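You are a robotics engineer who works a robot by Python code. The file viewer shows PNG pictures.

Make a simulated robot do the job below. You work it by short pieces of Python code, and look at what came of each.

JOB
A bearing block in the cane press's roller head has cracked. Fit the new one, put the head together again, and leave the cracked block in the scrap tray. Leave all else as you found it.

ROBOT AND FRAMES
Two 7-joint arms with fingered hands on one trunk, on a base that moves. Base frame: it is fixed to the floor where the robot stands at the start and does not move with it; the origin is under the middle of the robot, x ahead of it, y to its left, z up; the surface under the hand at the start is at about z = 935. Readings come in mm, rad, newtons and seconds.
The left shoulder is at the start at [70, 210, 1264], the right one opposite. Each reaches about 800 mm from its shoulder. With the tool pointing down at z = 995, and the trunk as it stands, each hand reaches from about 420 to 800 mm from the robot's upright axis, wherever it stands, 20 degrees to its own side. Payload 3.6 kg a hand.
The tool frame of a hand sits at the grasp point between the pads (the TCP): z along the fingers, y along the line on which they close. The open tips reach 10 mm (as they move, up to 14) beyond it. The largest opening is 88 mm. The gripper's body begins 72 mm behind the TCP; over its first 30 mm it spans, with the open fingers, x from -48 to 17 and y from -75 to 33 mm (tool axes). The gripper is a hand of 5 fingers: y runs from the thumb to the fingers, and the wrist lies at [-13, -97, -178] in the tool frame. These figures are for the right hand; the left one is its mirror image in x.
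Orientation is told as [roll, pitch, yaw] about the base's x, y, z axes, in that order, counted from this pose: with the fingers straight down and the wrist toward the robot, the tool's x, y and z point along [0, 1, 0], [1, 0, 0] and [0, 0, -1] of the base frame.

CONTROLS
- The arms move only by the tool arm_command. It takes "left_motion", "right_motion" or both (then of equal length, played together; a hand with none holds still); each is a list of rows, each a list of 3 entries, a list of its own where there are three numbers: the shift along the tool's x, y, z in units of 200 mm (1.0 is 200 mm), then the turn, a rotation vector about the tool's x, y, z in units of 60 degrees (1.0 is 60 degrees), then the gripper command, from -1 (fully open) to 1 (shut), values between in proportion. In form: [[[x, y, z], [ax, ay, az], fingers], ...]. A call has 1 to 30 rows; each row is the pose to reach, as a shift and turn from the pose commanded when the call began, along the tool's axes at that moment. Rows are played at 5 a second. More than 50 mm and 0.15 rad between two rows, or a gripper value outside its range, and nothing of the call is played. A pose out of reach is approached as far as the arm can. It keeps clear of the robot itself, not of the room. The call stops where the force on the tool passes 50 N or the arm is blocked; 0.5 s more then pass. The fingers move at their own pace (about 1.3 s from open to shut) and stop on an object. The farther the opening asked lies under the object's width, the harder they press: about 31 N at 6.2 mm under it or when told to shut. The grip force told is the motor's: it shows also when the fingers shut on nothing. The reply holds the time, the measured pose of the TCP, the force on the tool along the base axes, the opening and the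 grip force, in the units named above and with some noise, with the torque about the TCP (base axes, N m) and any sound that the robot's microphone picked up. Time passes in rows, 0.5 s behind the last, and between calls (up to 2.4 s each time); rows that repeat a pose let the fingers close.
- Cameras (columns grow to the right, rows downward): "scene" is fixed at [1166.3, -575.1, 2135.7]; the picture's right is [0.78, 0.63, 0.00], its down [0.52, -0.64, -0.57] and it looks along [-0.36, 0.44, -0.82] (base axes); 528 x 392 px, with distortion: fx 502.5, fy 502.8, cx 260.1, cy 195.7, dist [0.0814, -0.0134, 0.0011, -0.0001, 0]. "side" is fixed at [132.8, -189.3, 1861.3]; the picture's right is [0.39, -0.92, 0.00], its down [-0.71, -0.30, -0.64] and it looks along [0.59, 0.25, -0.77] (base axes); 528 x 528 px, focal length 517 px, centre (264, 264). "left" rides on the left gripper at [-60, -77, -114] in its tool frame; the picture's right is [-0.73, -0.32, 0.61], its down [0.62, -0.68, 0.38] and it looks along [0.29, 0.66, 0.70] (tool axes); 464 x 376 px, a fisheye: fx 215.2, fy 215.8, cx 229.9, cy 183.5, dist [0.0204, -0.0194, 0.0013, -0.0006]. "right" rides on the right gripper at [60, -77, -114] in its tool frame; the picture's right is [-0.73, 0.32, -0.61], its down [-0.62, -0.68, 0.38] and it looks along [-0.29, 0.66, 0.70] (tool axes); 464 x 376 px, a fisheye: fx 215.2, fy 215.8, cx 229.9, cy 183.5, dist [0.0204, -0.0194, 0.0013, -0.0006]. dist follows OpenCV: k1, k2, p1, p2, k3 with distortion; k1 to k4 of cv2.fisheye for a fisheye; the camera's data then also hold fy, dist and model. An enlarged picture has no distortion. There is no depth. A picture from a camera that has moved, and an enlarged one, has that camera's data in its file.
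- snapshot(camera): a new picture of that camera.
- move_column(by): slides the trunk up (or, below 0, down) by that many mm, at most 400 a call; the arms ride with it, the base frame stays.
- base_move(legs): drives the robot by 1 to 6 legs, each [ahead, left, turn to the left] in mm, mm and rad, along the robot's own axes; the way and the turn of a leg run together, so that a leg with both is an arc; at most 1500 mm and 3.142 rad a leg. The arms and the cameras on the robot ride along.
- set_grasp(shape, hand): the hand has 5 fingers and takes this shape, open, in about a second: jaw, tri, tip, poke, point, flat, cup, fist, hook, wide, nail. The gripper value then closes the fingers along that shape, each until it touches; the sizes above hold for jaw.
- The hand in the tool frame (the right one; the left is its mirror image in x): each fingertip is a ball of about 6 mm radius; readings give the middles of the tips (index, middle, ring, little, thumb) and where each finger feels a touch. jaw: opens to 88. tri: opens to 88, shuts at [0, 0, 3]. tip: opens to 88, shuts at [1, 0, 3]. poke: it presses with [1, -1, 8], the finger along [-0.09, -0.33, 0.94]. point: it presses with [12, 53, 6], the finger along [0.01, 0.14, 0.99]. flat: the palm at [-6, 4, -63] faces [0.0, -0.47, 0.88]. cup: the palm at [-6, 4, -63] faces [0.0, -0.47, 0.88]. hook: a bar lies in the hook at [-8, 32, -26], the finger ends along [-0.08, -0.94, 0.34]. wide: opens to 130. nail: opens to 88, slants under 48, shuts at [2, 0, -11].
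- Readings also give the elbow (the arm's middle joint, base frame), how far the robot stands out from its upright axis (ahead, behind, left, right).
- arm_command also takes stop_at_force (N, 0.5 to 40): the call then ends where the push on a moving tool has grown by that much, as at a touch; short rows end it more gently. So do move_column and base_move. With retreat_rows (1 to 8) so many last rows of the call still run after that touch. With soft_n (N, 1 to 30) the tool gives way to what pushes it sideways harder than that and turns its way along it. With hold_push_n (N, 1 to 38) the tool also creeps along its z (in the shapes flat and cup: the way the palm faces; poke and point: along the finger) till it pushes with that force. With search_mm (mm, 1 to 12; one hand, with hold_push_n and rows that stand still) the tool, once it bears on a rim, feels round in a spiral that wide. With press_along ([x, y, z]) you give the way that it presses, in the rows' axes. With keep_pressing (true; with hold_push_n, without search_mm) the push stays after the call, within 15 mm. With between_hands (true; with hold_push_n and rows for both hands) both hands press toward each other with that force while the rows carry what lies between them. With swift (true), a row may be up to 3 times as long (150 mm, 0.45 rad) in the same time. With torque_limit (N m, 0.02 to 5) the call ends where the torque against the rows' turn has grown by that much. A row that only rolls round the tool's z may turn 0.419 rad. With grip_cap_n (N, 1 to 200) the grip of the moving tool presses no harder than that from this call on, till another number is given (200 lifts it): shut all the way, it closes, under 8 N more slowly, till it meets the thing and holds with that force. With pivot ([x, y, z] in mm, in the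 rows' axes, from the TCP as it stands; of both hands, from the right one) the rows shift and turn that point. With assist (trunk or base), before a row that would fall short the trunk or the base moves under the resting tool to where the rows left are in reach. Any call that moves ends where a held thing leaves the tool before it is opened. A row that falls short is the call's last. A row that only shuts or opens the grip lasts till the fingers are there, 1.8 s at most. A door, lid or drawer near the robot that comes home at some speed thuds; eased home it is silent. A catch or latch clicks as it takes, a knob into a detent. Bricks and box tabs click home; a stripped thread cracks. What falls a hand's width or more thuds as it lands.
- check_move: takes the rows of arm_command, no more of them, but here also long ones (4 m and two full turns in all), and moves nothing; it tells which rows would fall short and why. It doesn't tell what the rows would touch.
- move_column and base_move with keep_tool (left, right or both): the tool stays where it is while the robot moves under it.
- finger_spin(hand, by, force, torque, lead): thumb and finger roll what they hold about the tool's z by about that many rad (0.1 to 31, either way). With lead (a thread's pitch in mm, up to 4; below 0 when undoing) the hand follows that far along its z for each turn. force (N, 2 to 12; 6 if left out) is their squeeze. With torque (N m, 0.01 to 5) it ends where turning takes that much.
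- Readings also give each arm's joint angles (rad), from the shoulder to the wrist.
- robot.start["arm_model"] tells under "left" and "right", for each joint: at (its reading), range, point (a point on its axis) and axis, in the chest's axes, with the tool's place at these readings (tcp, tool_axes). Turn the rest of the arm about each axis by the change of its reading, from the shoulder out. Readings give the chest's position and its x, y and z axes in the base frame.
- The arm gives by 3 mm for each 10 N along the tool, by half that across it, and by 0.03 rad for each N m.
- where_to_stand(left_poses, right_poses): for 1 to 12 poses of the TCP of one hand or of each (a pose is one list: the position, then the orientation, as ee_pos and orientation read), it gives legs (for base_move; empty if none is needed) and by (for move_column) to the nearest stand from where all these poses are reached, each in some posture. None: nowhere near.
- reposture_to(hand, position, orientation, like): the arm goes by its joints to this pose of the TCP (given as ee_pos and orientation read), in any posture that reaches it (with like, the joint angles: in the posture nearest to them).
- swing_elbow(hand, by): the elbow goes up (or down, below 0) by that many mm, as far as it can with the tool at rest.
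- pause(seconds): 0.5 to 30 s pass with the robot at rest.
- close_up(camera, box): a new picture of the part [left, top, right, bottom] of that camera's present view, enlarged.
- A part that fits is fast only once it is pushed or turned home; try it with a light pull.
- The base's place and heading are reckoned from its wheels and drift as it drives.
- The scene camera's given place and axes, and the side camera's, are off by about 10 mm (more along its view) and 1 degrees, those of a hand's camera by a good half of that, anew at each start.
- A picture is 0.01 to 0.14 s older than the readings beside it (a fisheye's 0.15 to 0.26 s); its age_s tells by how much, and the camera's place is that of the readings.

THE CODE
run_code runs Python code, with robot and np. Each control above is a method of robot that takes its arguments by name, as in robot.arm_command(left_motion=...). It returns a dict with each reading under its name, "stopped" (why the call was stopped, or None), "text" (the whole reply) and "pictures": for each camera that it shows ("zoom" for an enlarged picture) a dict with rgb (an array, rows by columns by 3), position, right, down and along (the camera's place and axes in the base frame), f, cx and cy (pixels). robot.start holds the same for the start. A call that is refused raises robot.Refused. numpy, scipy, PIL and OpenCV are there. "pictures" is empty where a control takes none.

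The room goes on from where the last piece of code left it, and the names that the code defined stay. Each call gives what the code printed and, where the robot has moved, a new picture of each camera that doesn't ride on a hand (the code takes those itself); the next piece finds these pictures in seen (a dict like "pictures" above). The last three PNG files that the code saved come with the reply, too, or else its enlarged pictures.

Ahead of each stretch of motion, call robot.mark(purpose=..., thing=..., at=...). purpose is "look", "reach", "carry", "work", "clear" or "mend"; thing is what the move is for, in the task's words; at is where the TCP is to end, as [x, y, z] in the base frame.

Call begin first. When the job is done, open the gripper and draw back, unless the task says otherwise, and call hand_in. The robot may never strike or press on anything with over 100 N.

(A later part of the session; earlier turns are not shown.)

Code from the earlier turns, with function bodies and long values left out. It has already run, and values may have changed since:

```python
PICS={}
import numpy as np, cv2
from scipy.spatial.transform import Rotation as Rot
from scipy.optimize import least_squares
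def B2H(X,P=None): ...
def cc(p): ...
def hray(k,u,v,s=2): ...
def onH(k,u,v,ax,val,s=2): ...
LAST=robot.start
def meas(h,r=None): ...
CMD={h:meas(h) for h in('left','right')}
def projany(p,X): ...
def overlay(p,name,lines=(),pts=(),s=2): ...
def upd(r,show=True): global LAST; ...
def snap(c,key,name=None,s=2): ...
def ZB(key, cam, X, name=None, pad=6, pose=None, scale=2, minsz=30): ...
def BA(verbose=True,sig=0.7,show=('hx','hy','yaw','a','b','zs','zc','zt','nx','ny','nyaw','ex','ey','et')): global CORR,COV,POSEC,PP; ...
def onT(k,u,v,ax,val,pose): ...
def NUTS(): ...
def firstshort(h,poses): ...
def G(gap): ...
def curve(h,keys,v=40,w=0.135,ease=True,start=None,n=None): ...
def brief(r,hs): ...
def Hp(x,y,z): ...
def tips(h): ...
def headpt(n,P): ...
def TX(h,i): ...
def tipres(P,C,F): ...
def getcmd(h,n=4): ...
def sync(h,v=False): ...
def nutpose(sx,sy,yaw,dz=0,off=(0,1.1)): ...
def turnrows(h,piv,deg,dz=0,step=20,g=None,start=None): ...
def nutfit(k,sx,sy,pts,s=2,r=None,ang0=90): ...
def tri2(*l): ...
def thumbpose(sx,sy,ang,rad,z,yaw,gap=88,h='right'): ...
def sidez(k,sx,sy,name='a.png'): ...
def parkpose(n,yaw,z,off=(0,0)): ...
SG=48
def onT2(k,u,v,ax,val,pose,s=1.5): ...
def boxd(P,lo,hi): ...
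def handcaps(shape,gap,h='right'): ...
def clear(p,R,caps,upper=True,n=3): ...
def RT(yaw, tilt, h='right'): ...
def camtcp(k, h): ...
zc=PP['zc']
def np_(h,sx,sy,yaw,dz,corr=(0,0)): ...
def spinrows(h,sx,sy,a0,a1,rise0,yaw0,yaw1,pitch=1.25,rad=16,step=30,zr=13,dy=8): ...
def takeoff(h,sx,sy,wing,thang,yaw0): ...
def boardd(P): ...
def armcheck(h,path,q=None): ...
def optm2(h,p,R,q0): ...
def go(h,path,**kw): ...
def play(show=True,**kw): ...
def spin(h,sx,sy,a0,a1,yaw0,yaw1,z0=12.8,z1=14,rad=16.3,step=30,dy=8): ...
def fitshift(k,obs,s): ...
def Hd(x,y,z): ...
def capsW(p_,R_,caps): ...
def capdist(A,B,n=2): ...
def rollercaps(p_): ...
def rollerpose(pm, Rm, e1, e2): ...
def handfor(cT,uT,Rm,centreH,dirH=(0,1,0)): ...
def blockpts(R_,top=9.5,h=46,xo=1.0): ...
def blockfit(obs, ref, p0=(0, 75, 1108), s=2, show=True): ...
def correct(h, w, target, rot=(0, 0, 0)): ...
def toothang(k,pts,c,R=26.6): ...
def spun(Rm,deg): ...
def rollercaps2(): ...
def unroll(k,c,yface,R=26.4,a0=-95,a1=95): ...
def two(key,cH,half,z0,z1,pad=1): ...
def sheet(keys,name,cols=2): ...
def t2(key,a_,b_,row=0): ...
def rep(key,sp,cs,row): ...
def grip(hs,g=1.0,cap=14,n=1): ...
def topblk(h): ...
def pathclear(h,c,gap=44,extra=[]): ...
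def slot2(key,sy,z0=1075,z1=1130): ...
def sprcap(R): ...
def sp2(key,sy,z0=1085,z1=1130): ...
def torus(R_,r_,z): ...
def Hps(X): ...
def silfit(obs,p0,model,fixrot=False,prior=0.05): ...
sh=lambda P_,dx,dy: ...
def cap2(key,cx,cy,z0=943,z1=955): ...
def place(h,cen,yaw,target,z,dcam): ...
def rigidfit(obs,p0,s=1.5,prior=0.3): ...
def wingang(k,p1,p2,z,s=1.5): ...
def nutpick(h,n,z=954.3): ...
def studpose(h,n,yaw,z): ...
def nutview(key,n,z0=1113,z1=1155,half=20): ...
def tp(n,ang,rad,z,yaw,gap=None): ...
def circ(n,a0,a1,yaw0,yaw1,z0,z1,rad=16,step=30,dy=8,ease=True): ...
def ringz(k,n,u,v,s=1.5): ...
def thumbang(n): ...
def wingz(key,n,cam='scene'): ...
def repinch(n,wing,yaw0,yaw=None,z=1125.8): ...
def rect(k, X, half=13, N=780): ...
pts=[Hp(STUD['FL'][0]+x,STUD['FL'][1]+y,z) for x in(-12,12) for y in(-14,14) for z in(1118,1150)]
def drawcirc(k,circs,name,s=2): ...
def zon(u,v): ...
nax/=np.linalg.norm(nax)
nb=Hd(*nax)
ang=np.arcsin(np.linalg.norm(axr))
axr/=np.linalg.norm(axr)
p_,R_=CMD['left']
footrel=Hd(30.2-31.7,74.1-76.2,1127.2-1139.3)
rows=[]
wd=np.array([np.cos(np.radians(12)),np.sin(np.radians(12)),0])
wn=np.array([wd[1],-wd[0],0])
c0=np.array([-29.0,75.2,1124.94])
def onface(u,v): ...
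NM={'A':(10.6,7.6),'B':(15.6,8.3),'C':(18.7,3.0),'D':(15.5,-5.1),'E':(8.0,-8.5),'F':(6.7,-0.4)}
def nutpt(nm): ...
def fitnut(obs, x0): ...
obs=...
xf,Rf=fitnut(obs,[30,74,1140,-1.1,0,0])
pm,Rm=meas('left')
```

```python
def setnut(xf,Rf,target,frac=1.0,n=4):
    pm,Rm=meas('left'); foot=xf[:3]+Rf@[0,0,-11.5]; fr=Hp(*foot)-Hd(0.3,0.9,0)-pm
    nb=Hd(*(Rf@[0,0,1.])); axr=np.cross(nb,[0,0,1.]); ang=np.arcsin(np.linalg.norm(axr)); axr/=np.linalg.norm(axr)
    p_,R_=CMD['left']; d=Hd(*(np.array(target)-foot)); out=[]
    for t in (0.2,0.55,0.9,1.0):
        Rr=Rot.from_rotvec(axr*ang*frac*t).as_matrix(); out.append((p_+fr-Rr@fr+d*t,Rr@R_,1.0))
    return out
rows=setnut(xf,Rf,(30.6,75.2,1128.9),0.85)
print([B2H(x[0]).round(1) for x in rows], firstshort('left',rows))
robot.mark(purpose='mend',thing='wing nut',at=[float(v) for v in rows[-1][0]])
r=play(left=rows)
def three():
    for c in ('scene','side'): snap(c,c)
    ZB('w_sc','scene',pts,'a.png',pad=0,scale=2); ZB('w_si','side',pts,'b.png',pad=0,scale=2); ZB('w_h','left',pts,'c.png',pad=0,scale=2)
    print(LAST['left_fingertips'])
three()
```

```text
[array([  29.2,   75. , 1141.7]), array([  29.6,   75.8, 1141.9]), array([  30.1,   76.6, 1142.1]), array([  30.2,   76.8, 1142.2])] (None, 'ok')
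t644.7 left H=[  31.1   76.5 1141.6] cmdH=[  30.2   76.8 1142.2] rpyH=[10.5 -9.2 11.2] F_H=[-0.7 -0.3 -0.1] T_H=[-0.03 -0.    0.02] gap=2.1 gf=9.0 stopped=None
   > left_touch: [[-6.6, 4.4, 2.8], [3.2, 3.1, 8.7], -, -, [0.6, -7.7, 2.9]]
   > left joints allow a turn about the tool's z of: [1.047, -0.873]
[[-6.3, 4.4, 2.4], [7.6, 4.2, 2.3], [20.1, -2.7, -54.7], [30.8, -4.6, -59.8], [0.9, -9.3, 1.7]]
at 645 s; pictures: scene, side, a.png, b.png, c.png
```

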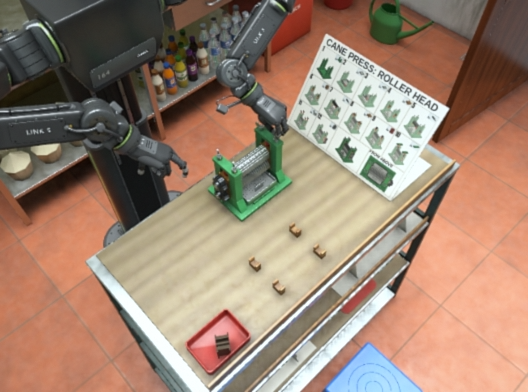

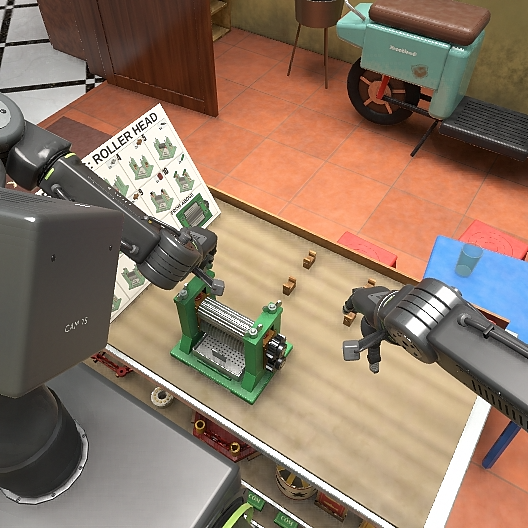

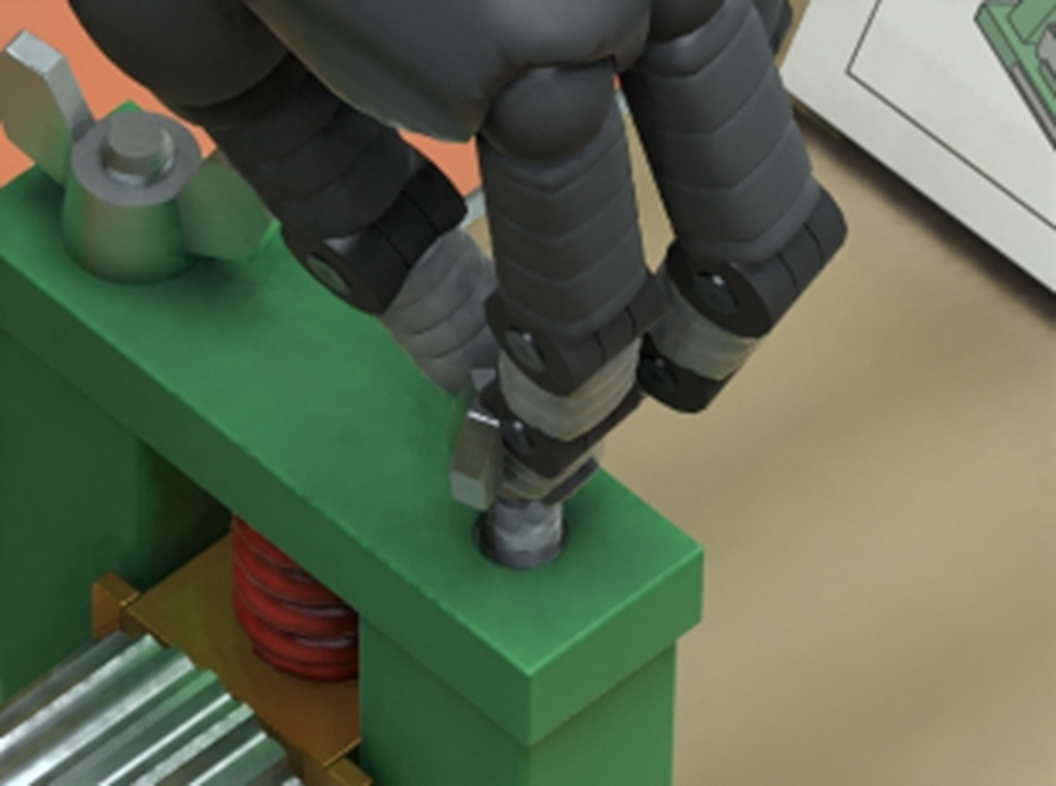

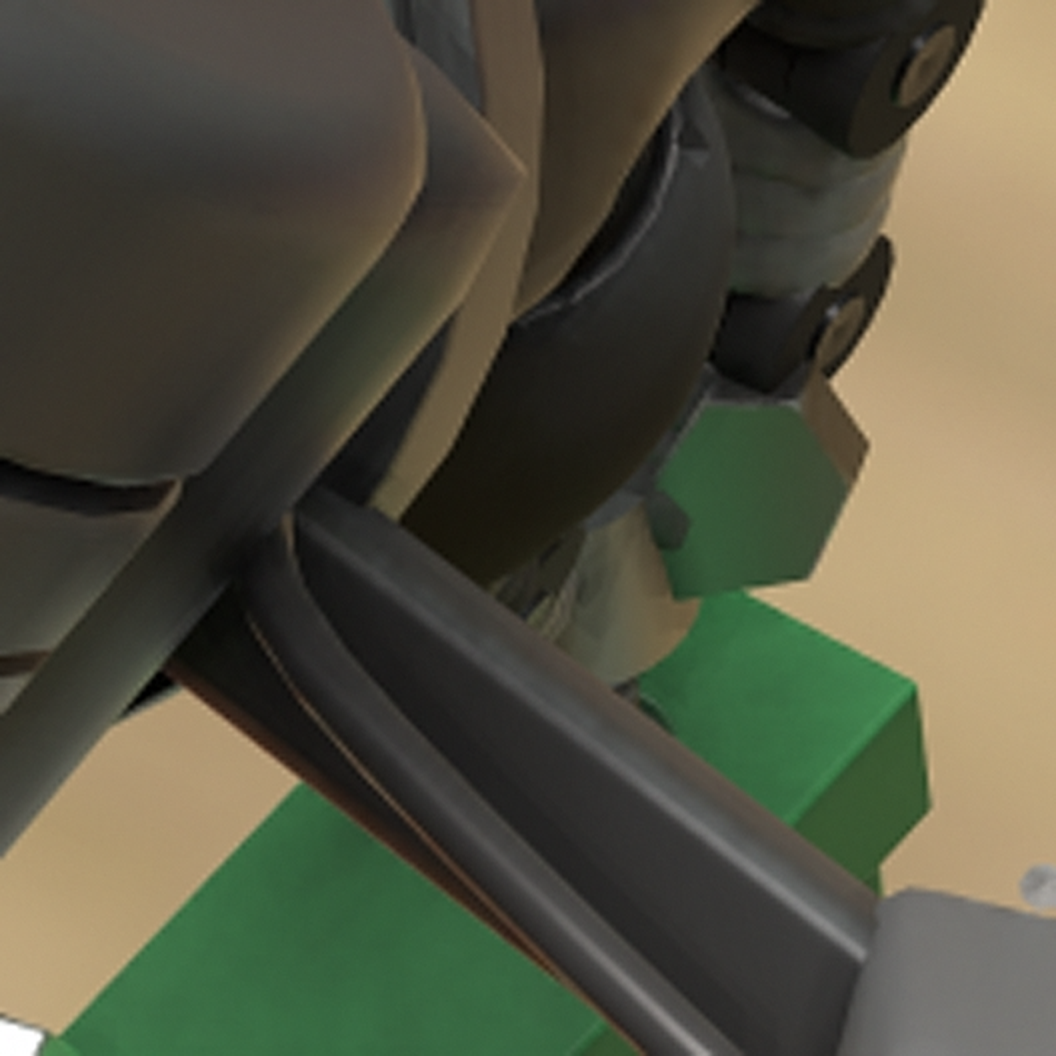

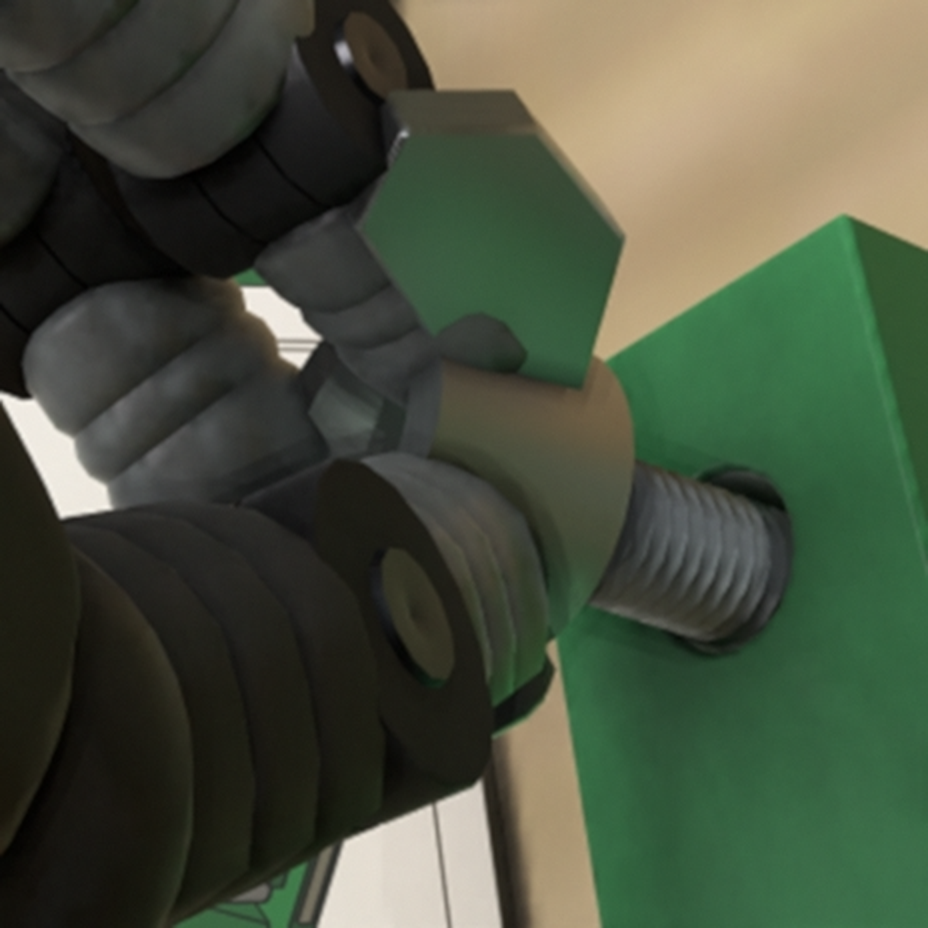

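```python
obs={'w_si':{'A':(706,405),'B':(798,402),'C':(852,484),'D':(808,577),'E':(677,599),'B2':(815,365),'C2':(869,446)},
 'w_h':{'A':(359,226),'B':(405,133),'B2':(388,92),'C':(533,132),'C2':(513,91),'D':(624,237),'E':(583,387)},
 'w_sc':{'B':(467,412),'B2':(498,420),'C':(451,470),'D':(452,499),'D2':(485,508)}}
xf,Rf=fitnut(obs,[30,74,1140,-1.1,0,0])
print('hole h',onH('w_h',728,560,'z',zc,2).round(1),onH('w_h',846,216,'z',zc,2).round(1))
```

```text
ring [  31.5   75.5 1139.8] wing -66.9 lean deg [6.1 2.2] foot [  30.3   75.  1128.4] rms 0.21 [7. 5.]
hole h [  30.8   75.1 1113.5] [  45.7   62.3 1113.5]
at 645 s; pictures: none, as the robot has not moved
```

```python
base_=setnut(xf,Rf,(30.7,75.2,1128.4),0.7)
rows=[(base_[0][0]+[0,0,-0.5],base_[0][1],1.0),(base_[1][0]+[0,0,-1.4],base_[1][1],1.0),(base_[2][0]+[0,0,-2.6],base_[2][1],1.0)]+[(base_[3][0]+[0,0,z],base_[3][1],1.0) for z in(-4,-5.6,-7.2,-8.6,-9.8,-10.8,-11.6)]
print([B2H(x[0]).round(1) for x in rows], firstshort('left',rows))
robot.mark(purpose='carry',thing='wing nut',at=[float(v) for v in rows[-2][0]])
r=play(left=rows,stop_at_force=4)
sync('left',True)
three()
```

```text
[array([  30.1,   76.8, 1141.7]), array([  29.9,   76.7, 1140.8]), array([  29.7,   76.7, 1139.7]), array([  29.6,   76.7, 1138.3]), array([  29.6,   76.7, 1136.7]), array([  29.6,   76.7, 1135.1]), array([  29.6,   76.7, 1133.7]), array([  29.6,   76.7, 1132.5]), array([  29.6,   76.7, 1131.5]), array([  29.6,   76.7, 1130.7])] (None, 'ok')
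t647.2 left H=[  29.9   74.8 1134.7] cmdH=[  29.6   76.8 1133.4] rpyH=[ 11.2 -13.6  11. ] F_H=[-0.9 -0.6  1.5] T_H=[ 0.02  0.   -0.02] gap=0.1 gf=10.5 stopped=stopped in row 10 (left hand): the force on the tool changed by as much as was asked; the commanded pose now lies on the row's line, as far along as the tool got
   > left_touch: [[-7.9, 4.5, 3.6], [5.0, 0.5, 7.0], -, -, [0.0, -6.8, 3.0]]
   > left joints allow a turn about the tool's z of: [1.222, -0.175]
   > stopped in row 10 (left hand): the force on the tool changed by as much as was asked; the commanded pose now lies on the row's line, as far along as the tool got
sync left cmd-est [  29.6   76.8 1133.4] mine [  29.6   76.8 1133.4] meas [  29.9   74.8 1134.7]
[[-7.4, 5.5, 3.9], [7.5, 1.0, 1.5], [20.1, -2.7, -54.7], [30.8, -4.6, -59.8], [-0.2, -6.8, 2.5]]
at 647 s; pictures: scene, side, a.png, b.png, c.png
```

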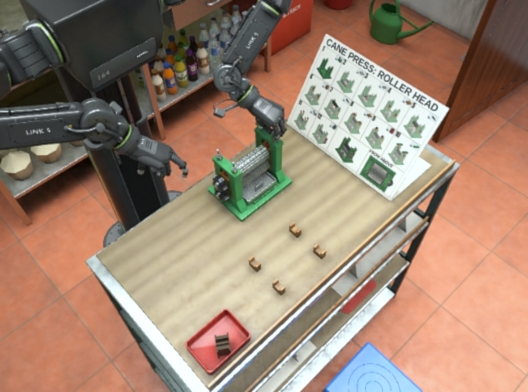

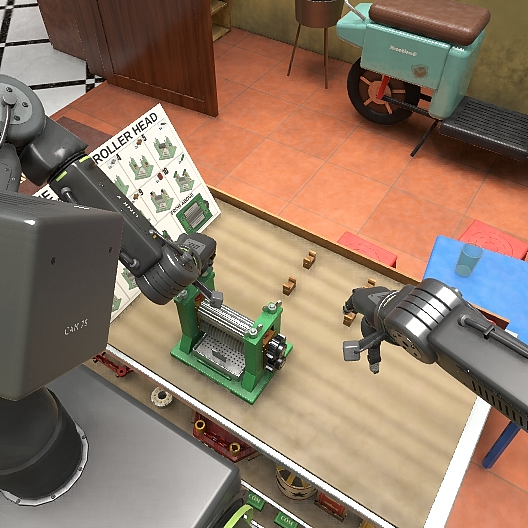

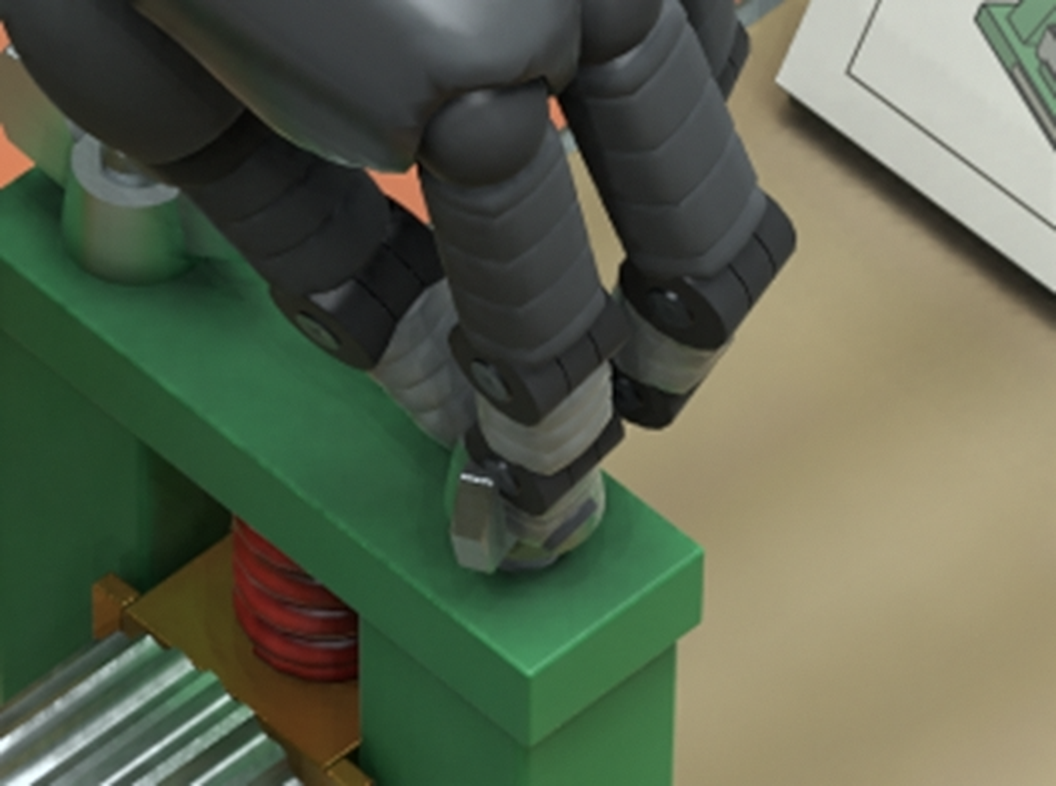

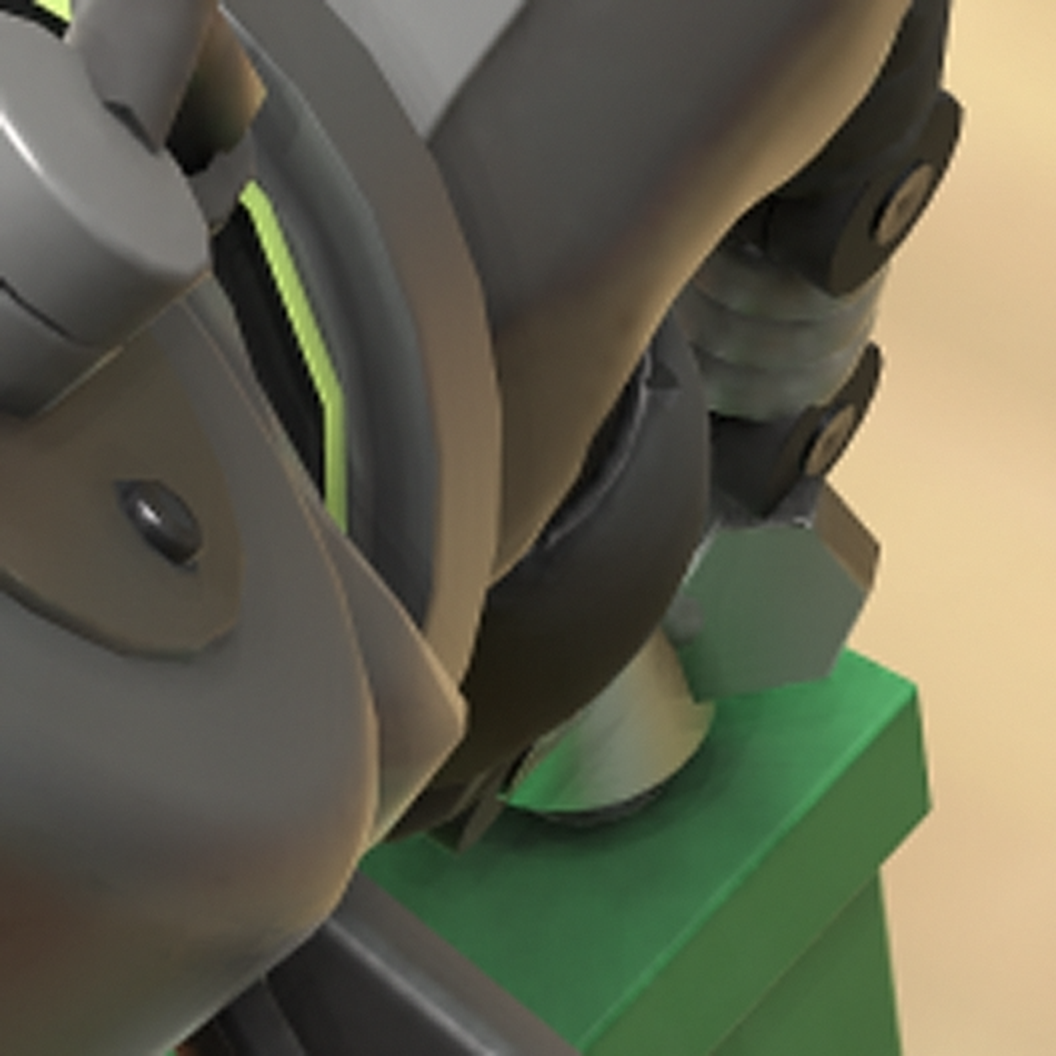

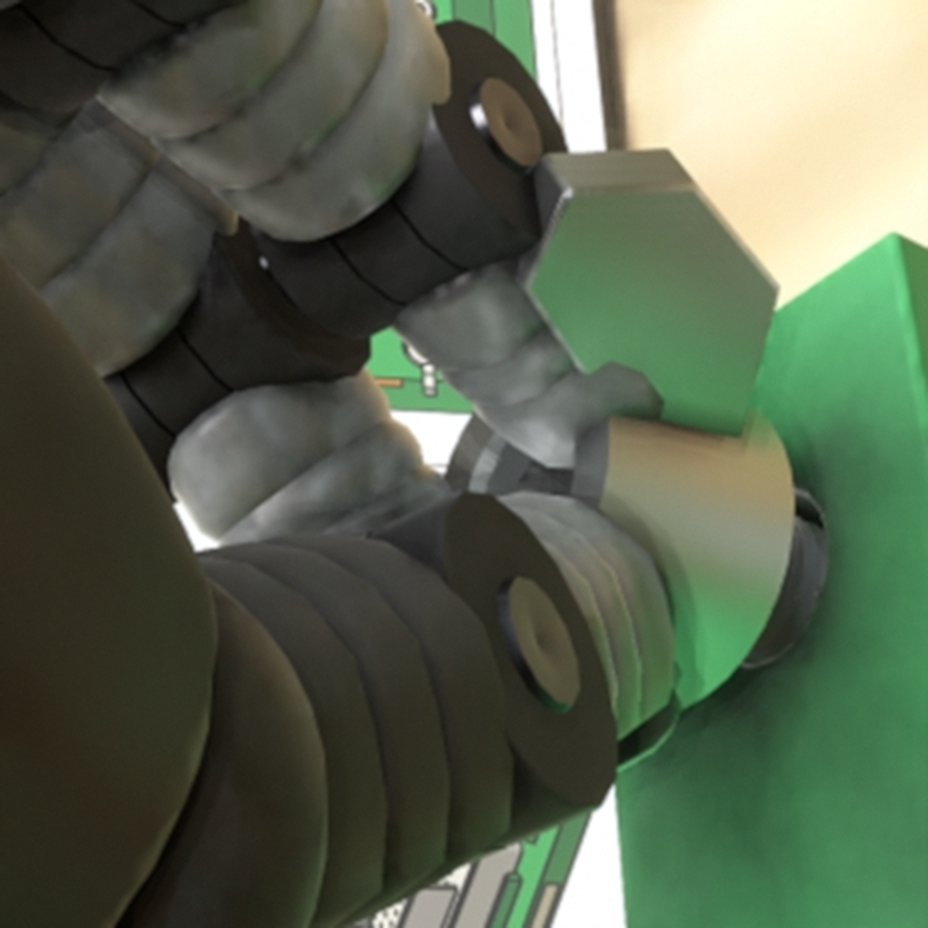

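```python
obs={'w_si':{'A':(716,526),'B':(810,522),'C':(868,595),'D':(829,678),'E':(697,700),'B2':(824,477),'C2':(880,548)},
 'w_h':{'A':(527,286),'B':(568,193),'B2':(542,155),'C':(695,189),'C2':(668,150),'D':(778,289),'E':(741,435)},
 'w_sc':{'B':(461,476),'B2':(493,482),'C':(453,537),'D':(458,564),'D2':(490,573)}}
xf,Rf=fitnut(obs,[30,74,1131,-1.1,0,0])
print(LAST['left_joints'] if 'left_joints' in LAST else [k for k in LAST])
```

```text
ring [  31.1   75.3 1129.9] wing -64.4 lean deg [0.8 0.6] foot [  31.    75.2 1118.4] rms 0.22 [-4.  6.]
['stopped', 'text', 't', 'left_ee_pos', 'left_orientation', 'left_force', 'left_ft_torque', 'left_finger_gap', 'left_gripper_force', 'left_shape', 'left_fingertips', 'left_joint angles', 'left_elbow', 'right_ee_pos', 'right_orientation', 'right_force', 'right_ft_torque', 'right_finger_gap', 'right_gripper_force', 'right_shape', 'right_fingertips', 'right_joint angles', 'right_elbow', 'trunk travel left (down, up)', 'robot x, y, heading', 'stands out', 'chest position', 'chest axes', 'pictures', 'arm_model', "right joints allow a turn about the tool's z of", 'stopped in row 6 (right hand)', 'right_touch', 'stopped in row 3 (right hand)', 'stopped in row 4 (right hand)', 'left_mean force', 'right_mean force', 'stopped in row 5 (right hand)', "left joints allow a turn about the tool's z of", 'left_touch', 'left hand out of reach, approached as far as the arm can', 'stopped in row 4 (left hand)', 'stopped in row 5 (left hand)', 'stopped in row 10 (left hand)', 'stopped in row 3 (left hand)', 'stopped in row 7 (right hand)', 'stopped in row 1 (right hand)', 'stopped in row 6 (left hand)', 'stopped in row 13 (right hand)', 'stopped in row 7 (left hand)', 'stopped in row 18 (right hand)']
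at 647 s; pictures: none, as the robot has not moved
```

```python
from scipy.spatial.transform import Slerp
Y1=25.0
p_,R_=CMD['left']; pe,Re=studpose('left','FL',Y1,1128.8); pe=pe+Hd(0.4,-0.2,0)
sl=Slerp([0,1],Rot.from_matrix([R_,Re]))
rows=[(p_+[0,0,0.5],R_,G(28))]+[(p_+(pe-p_)*u+[0,0,dz],sl(t).as_matrix(),G(28)) for t,u,dz in((0.2,0.1,0.8),(0.53,0.35,0.8),(0.85,0.75,0.3),(1,1,0))]
tr=turnrows('left',(0.9,0.5),-115,0,step=15,g=1.0,start=(pe,Re))
print([B2H(x[0]).round(1) for x in rows], firstshort('left',rows), armcheck('left',rows+tr))
print(firstshort('left',rows+tr))
```

```text
[array([  29.6,   76.8, 1133.9]), array([  29.7,   76.4, 1133.7]), array([  29.9,   75.6, 1132.6]), array([  30.2,   74.3, 1130.3]), array([  30.4,   73.5, 1128.8])] (None, 'ok') board 166 cam 213 head 113 margin 0.05 err 0.006
(None, 'ok')
at 647 s; pictures: scene, side
```

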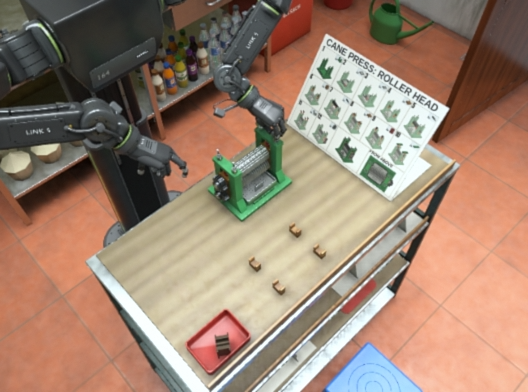

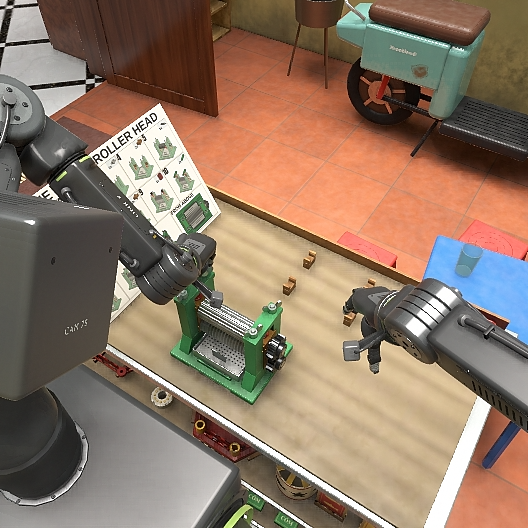

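```python
robot.mark(purpose='mend',thing='wing nut',at=[float(v) for v in pe])
r=play(left=rows,grip_cap_n=200)
three()
```

```text
t649.8 left H=[  28.9   73.2 1129. ] cmdH=[  30.4   73.5 1128.8] rpyH=[ 0.1 -0.2 24.9] F_H=[-0.1 -0.5 -0.2] T_H=[ 0.   -0.03 -0.03] gap=28.5 gf=0.0 stopped=None
   > left joints allow a turn about the tool's z of: [1.047, -1.571]
[[-6.9, 21.0, 3.8], [6.8, 19.5, 2.7], [21.1, -5.7, -46.1], [30.6, -7.2, -51.1], [-0.4, -20.6, 1.8]]
at 650 s; pictures: scene, side, a.png, b.png, c.png
```

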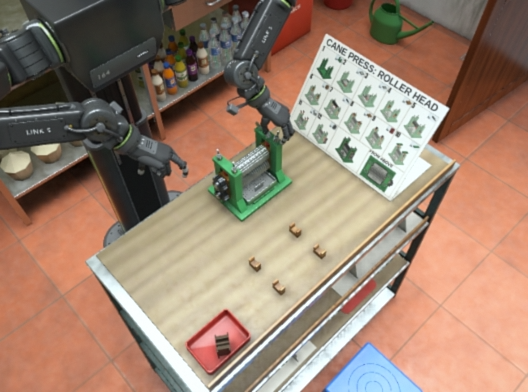

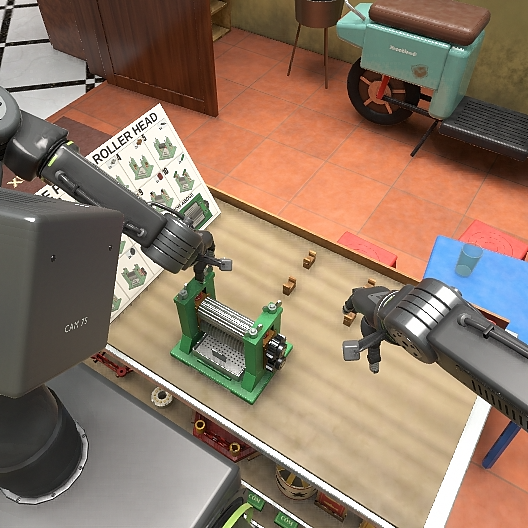

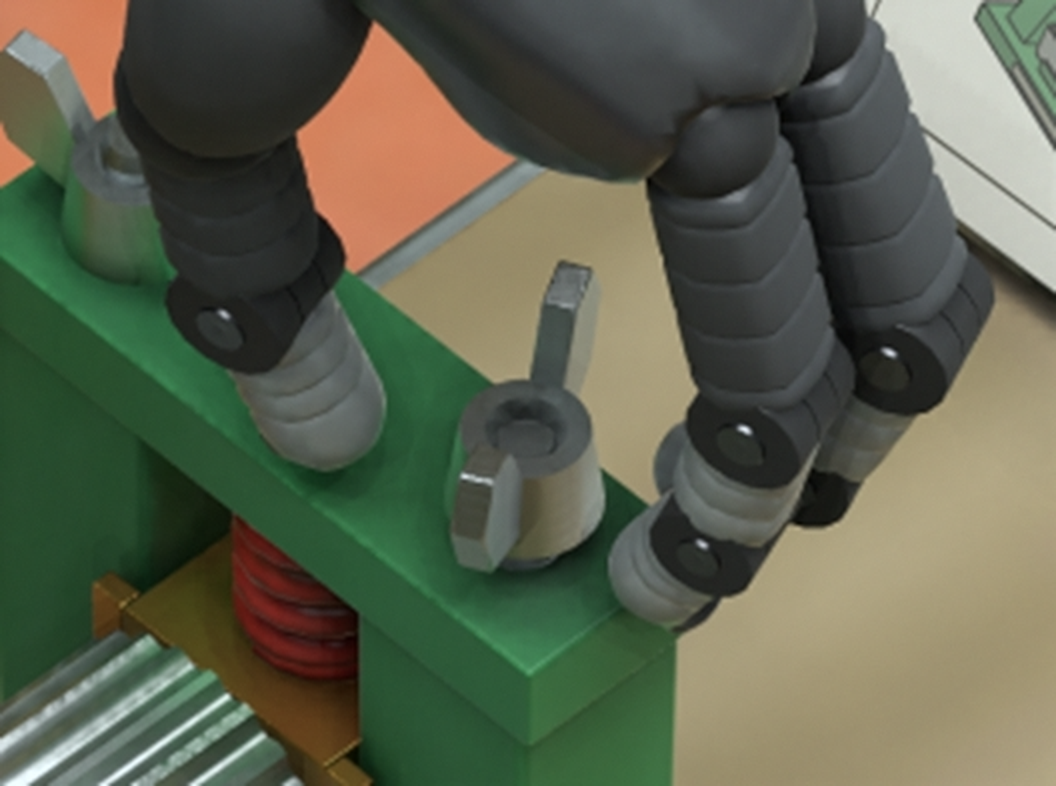

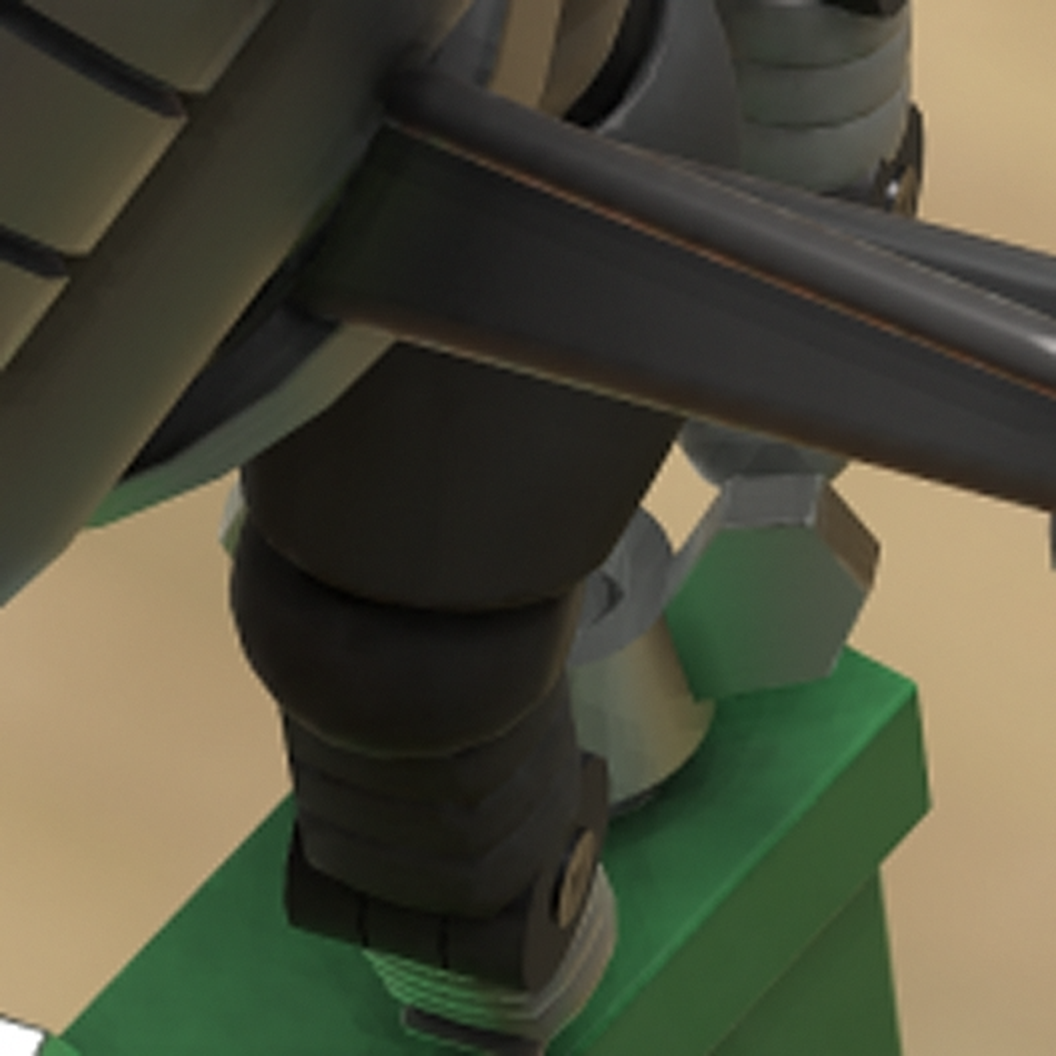

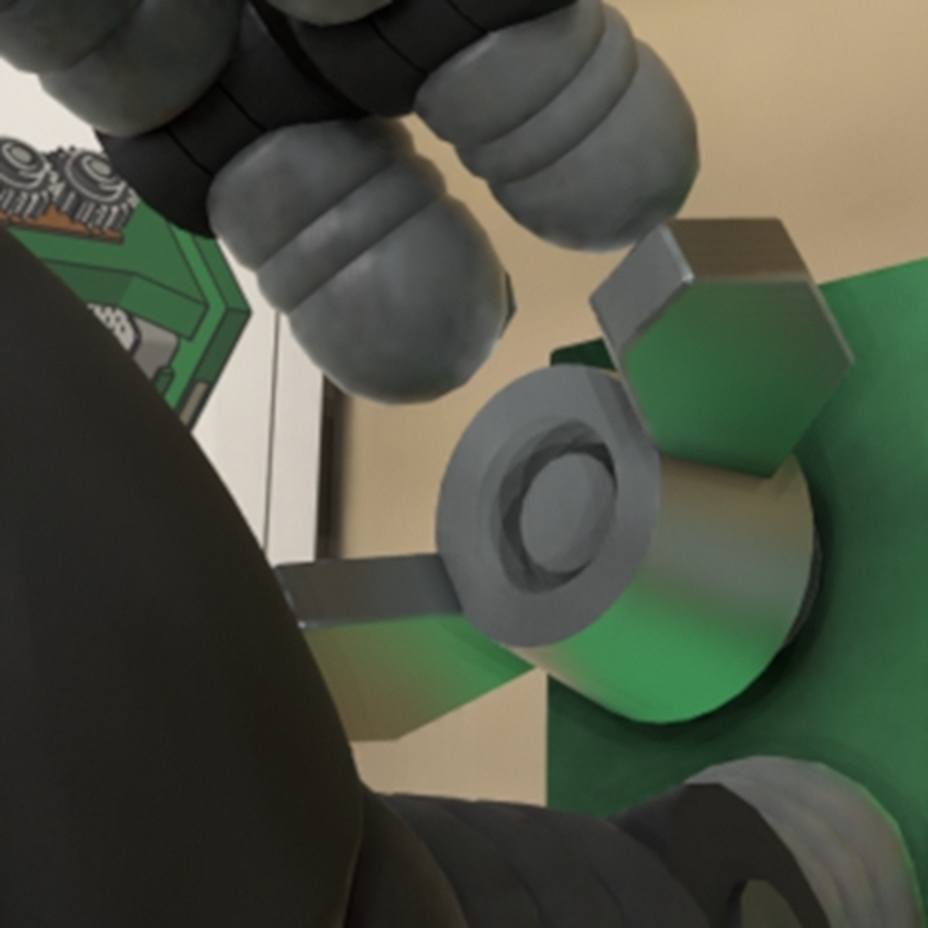

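```python
pm,Rm=meas('left')
Xh=onH('w_h',549,505,'z',1129.9,2); Xs=onH('w_sc',526,427,'z',1129.9,2); print(Xh.round(1),Xs.round(1))
print('tool (hand cam)',(Rm.T@(Hp(*Xh)-pm)).round(1),' tool (DC)',(Rm.T@(Hp(*Xs)-Hd(0.3,0.9,0)-pm)).round(1))
print(B2H(getcmd('left')).round(1))
print(wingang('w_sc',(573,263),(476,478),1138.2,2))
```

```text
[  30.8   74.6 1129.9] [  30.7   75.4 1129.9]
tool (hand cam) [ 0.5  2.4 -0.9]  tool (DC) [ 0.6  1.9 -0.9]
[  30.3   73.2 1128.9]
(117.4, array([  30.2,   75.5, 1138.2]), 15.9)
at 650 s; pictures: scene, side
```

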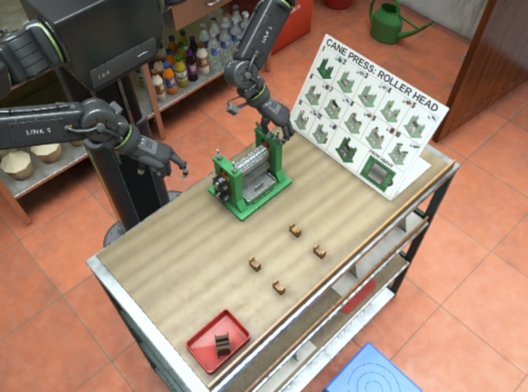

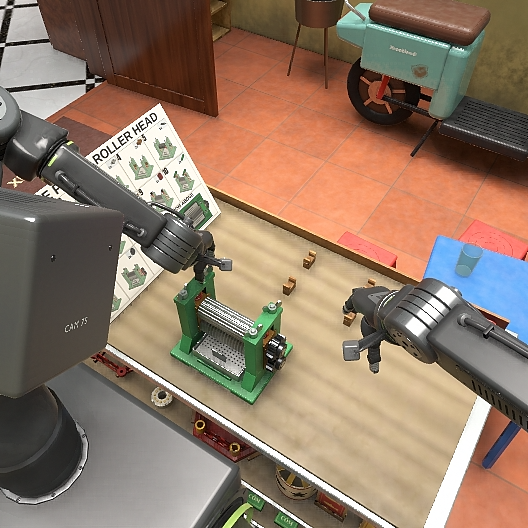

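```python
p_,R_=CMD['left']; p_=p_+R_@np.array([0,0.5,0])
robot.mark(purpose='work',thing='wing nut',at=[float(v) for v in p_])
r=play(left=[(p_,R_,1.0)]*2,grip_cap_n=10)
print(LAST['left_fingertips'])
if r['left_finger_gap']>3:
    r=play(left=turnrows('left',(0.7,0.5),-115,0,step=15),hold_push_n=3,torque_limit=0.25)
    sync('left',True)
nutview('v','FL',1113,1140,16)
```

```text
t651.5 left H=[  31.5   73.  1128.9] cmdH=[  30.9   73.7 1128.8] rpyH=[ 0.1 -0.2 24.9] F_H=[ 0.7 -0.3 -0.3] T_H=[0.02 0.01 0.01] gap=9.3 gf=8.0 stopped=None
   > left_touch: [[-4.7, 3.3, 3.0], [5.1, 7.4, 4.1], -, -, [0.7, -6.3, 2.8]]
   > left joints allow a turn about the tool's z of: [1.047, -1.571]
[[-7.6, 7.1, 3.3], [8.5, 9.6, 2.8], [21.2, -5.3, -50.1], [30.2, -6.0, -55.6], [0.0, -11.8, 1.5]]
t654.1 left H=[  30.    74.8 1127.5] cmdH=[  30.7   74.6 1125.7] rpyH=[  0.3   0.  -90.2] F_H=[-4.7 -1.6  4.7] T_H=[ 0.02 -0.02  0.04] gap=8.3 gf=9.6 stopped=None
   > left_touch: [[-6.2, 3.1, 3.9], [4.8, 7.3, 2.5], -, -, [0.3, -7.9, 2.2]]
   > left joints allow a turn about the tool's z of: [1.222, -0.524]
sync left cmd-est [  30.7   74.6 1125.7] mine [  30.7   74.6 1125.7] meas [  30.    74.8 1127.5]
cell 792.0 792.0
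at 654 s; pictures: scene, side, s.png, r.png
```

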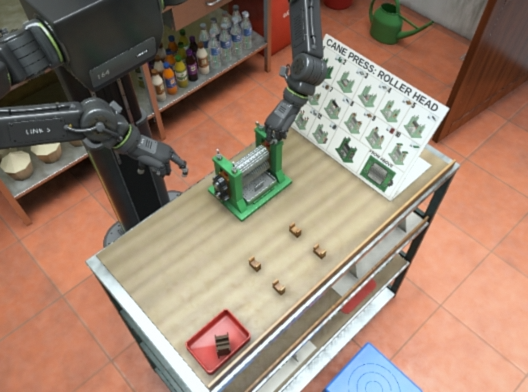

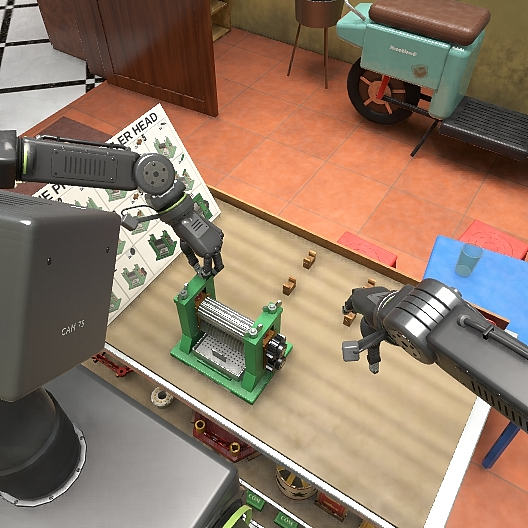

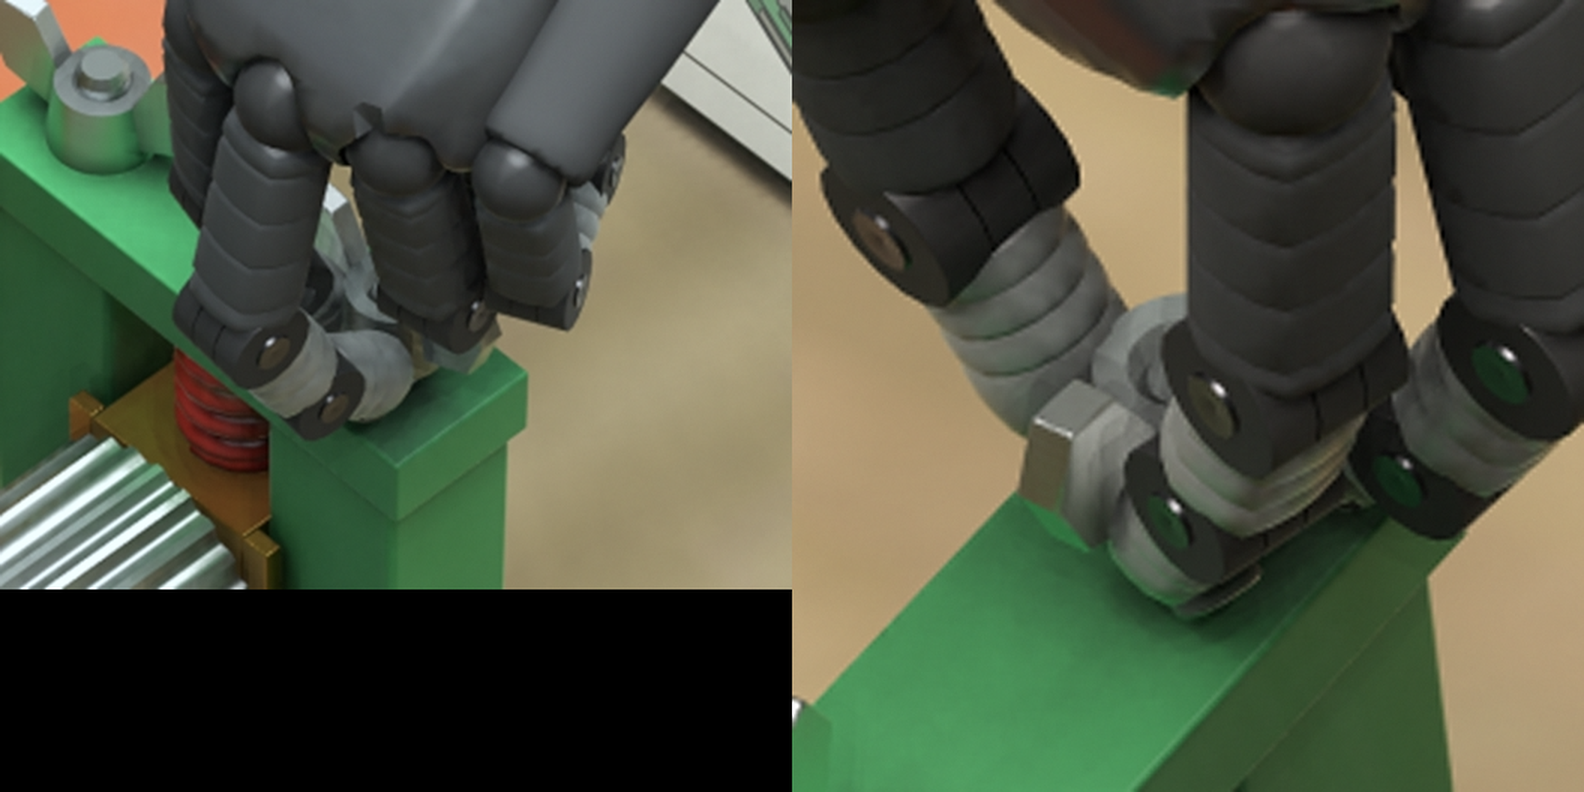

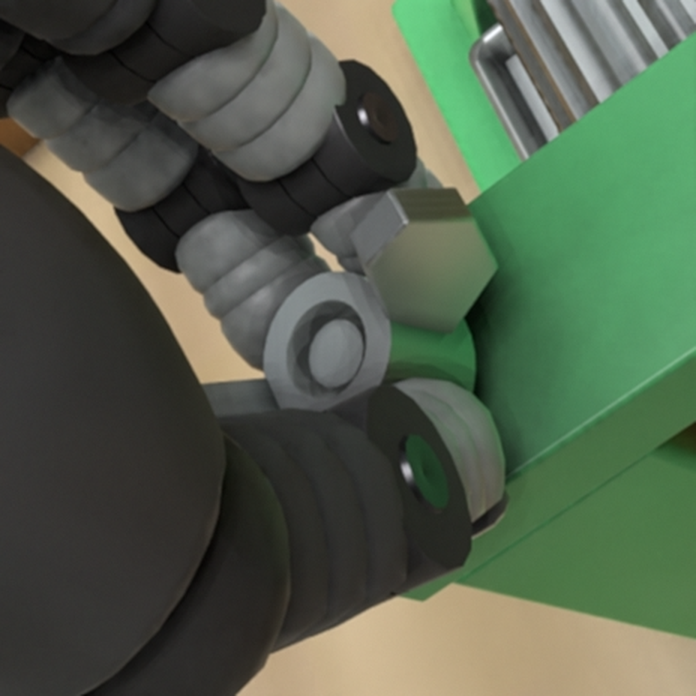

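```python
print(onH('v_h',402,205,'z',1137.8,1.5).round(1), onH('v_si',1052-792,430,'z',1137.8,1.5).round(1))
p_,R_=CMD['left']; p_=p_+[0,0,1.8]
yaw=-90; ta=90
rows=[tp('FL',ta-3,22,1128,yaw),tp('FL',ta-15,17,1127.8,yaw)]+circ('FL',75,-735,-90,-90,1127.8,1127.4,rad=14.5,ease=False)
print(len(rows),firstshort('left',rows),armcheck('left',rows))
robot.mark(purpose='work',thing='wing nut',at=[float(v) for v in rows[-1][0]])
r=play(left=[(p_,R_,G(SG))],grip_cap_n=200)
r=play(left=rows)
print(thumbang('FL'))
nutview('v','FL',1113,1140,16)
```

```text
[  14.    76.  1137.8] [  15.1   75.  1137.8]
29 (None, 'ok') board 170 cam 220 head 130 margin 0.46 err 0.001
t654.9 left H=[  30.8   74.8 1125.7] cmdH=[  30.7   74.6 1127.5] rpyH=[  0.2   0.  -90.2] F_H=[-0.5 -0.2  0.1] T_H=[ 0.01 -0.01 -0.01] gap=13.0 gf=0.0 stopped=None
   > left joints allow a turn about the tool's z of: [1.222, -0.524]
t661.4 left H=[  45.3   42.6 1128.6] cmdH=[  44.2   41.  1128.6] rpyH=[ -0.2  -0.1 -89.8] F_H=[-0.2  2.   0.5] T_H=[ 0.03 -0.05  0.03] gap=49.7 gf=0.0 stopped=None
   > left_touch: [-, -, -, -, [2.5, -27.9, 2.0]]
   > left joints allow a turn about the tool's z of: [1.047, -0.524]
(345.0, 14.5)
cell 792.0 792.0
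at 662 s; pictures: scene, side, s.png, r.png
```

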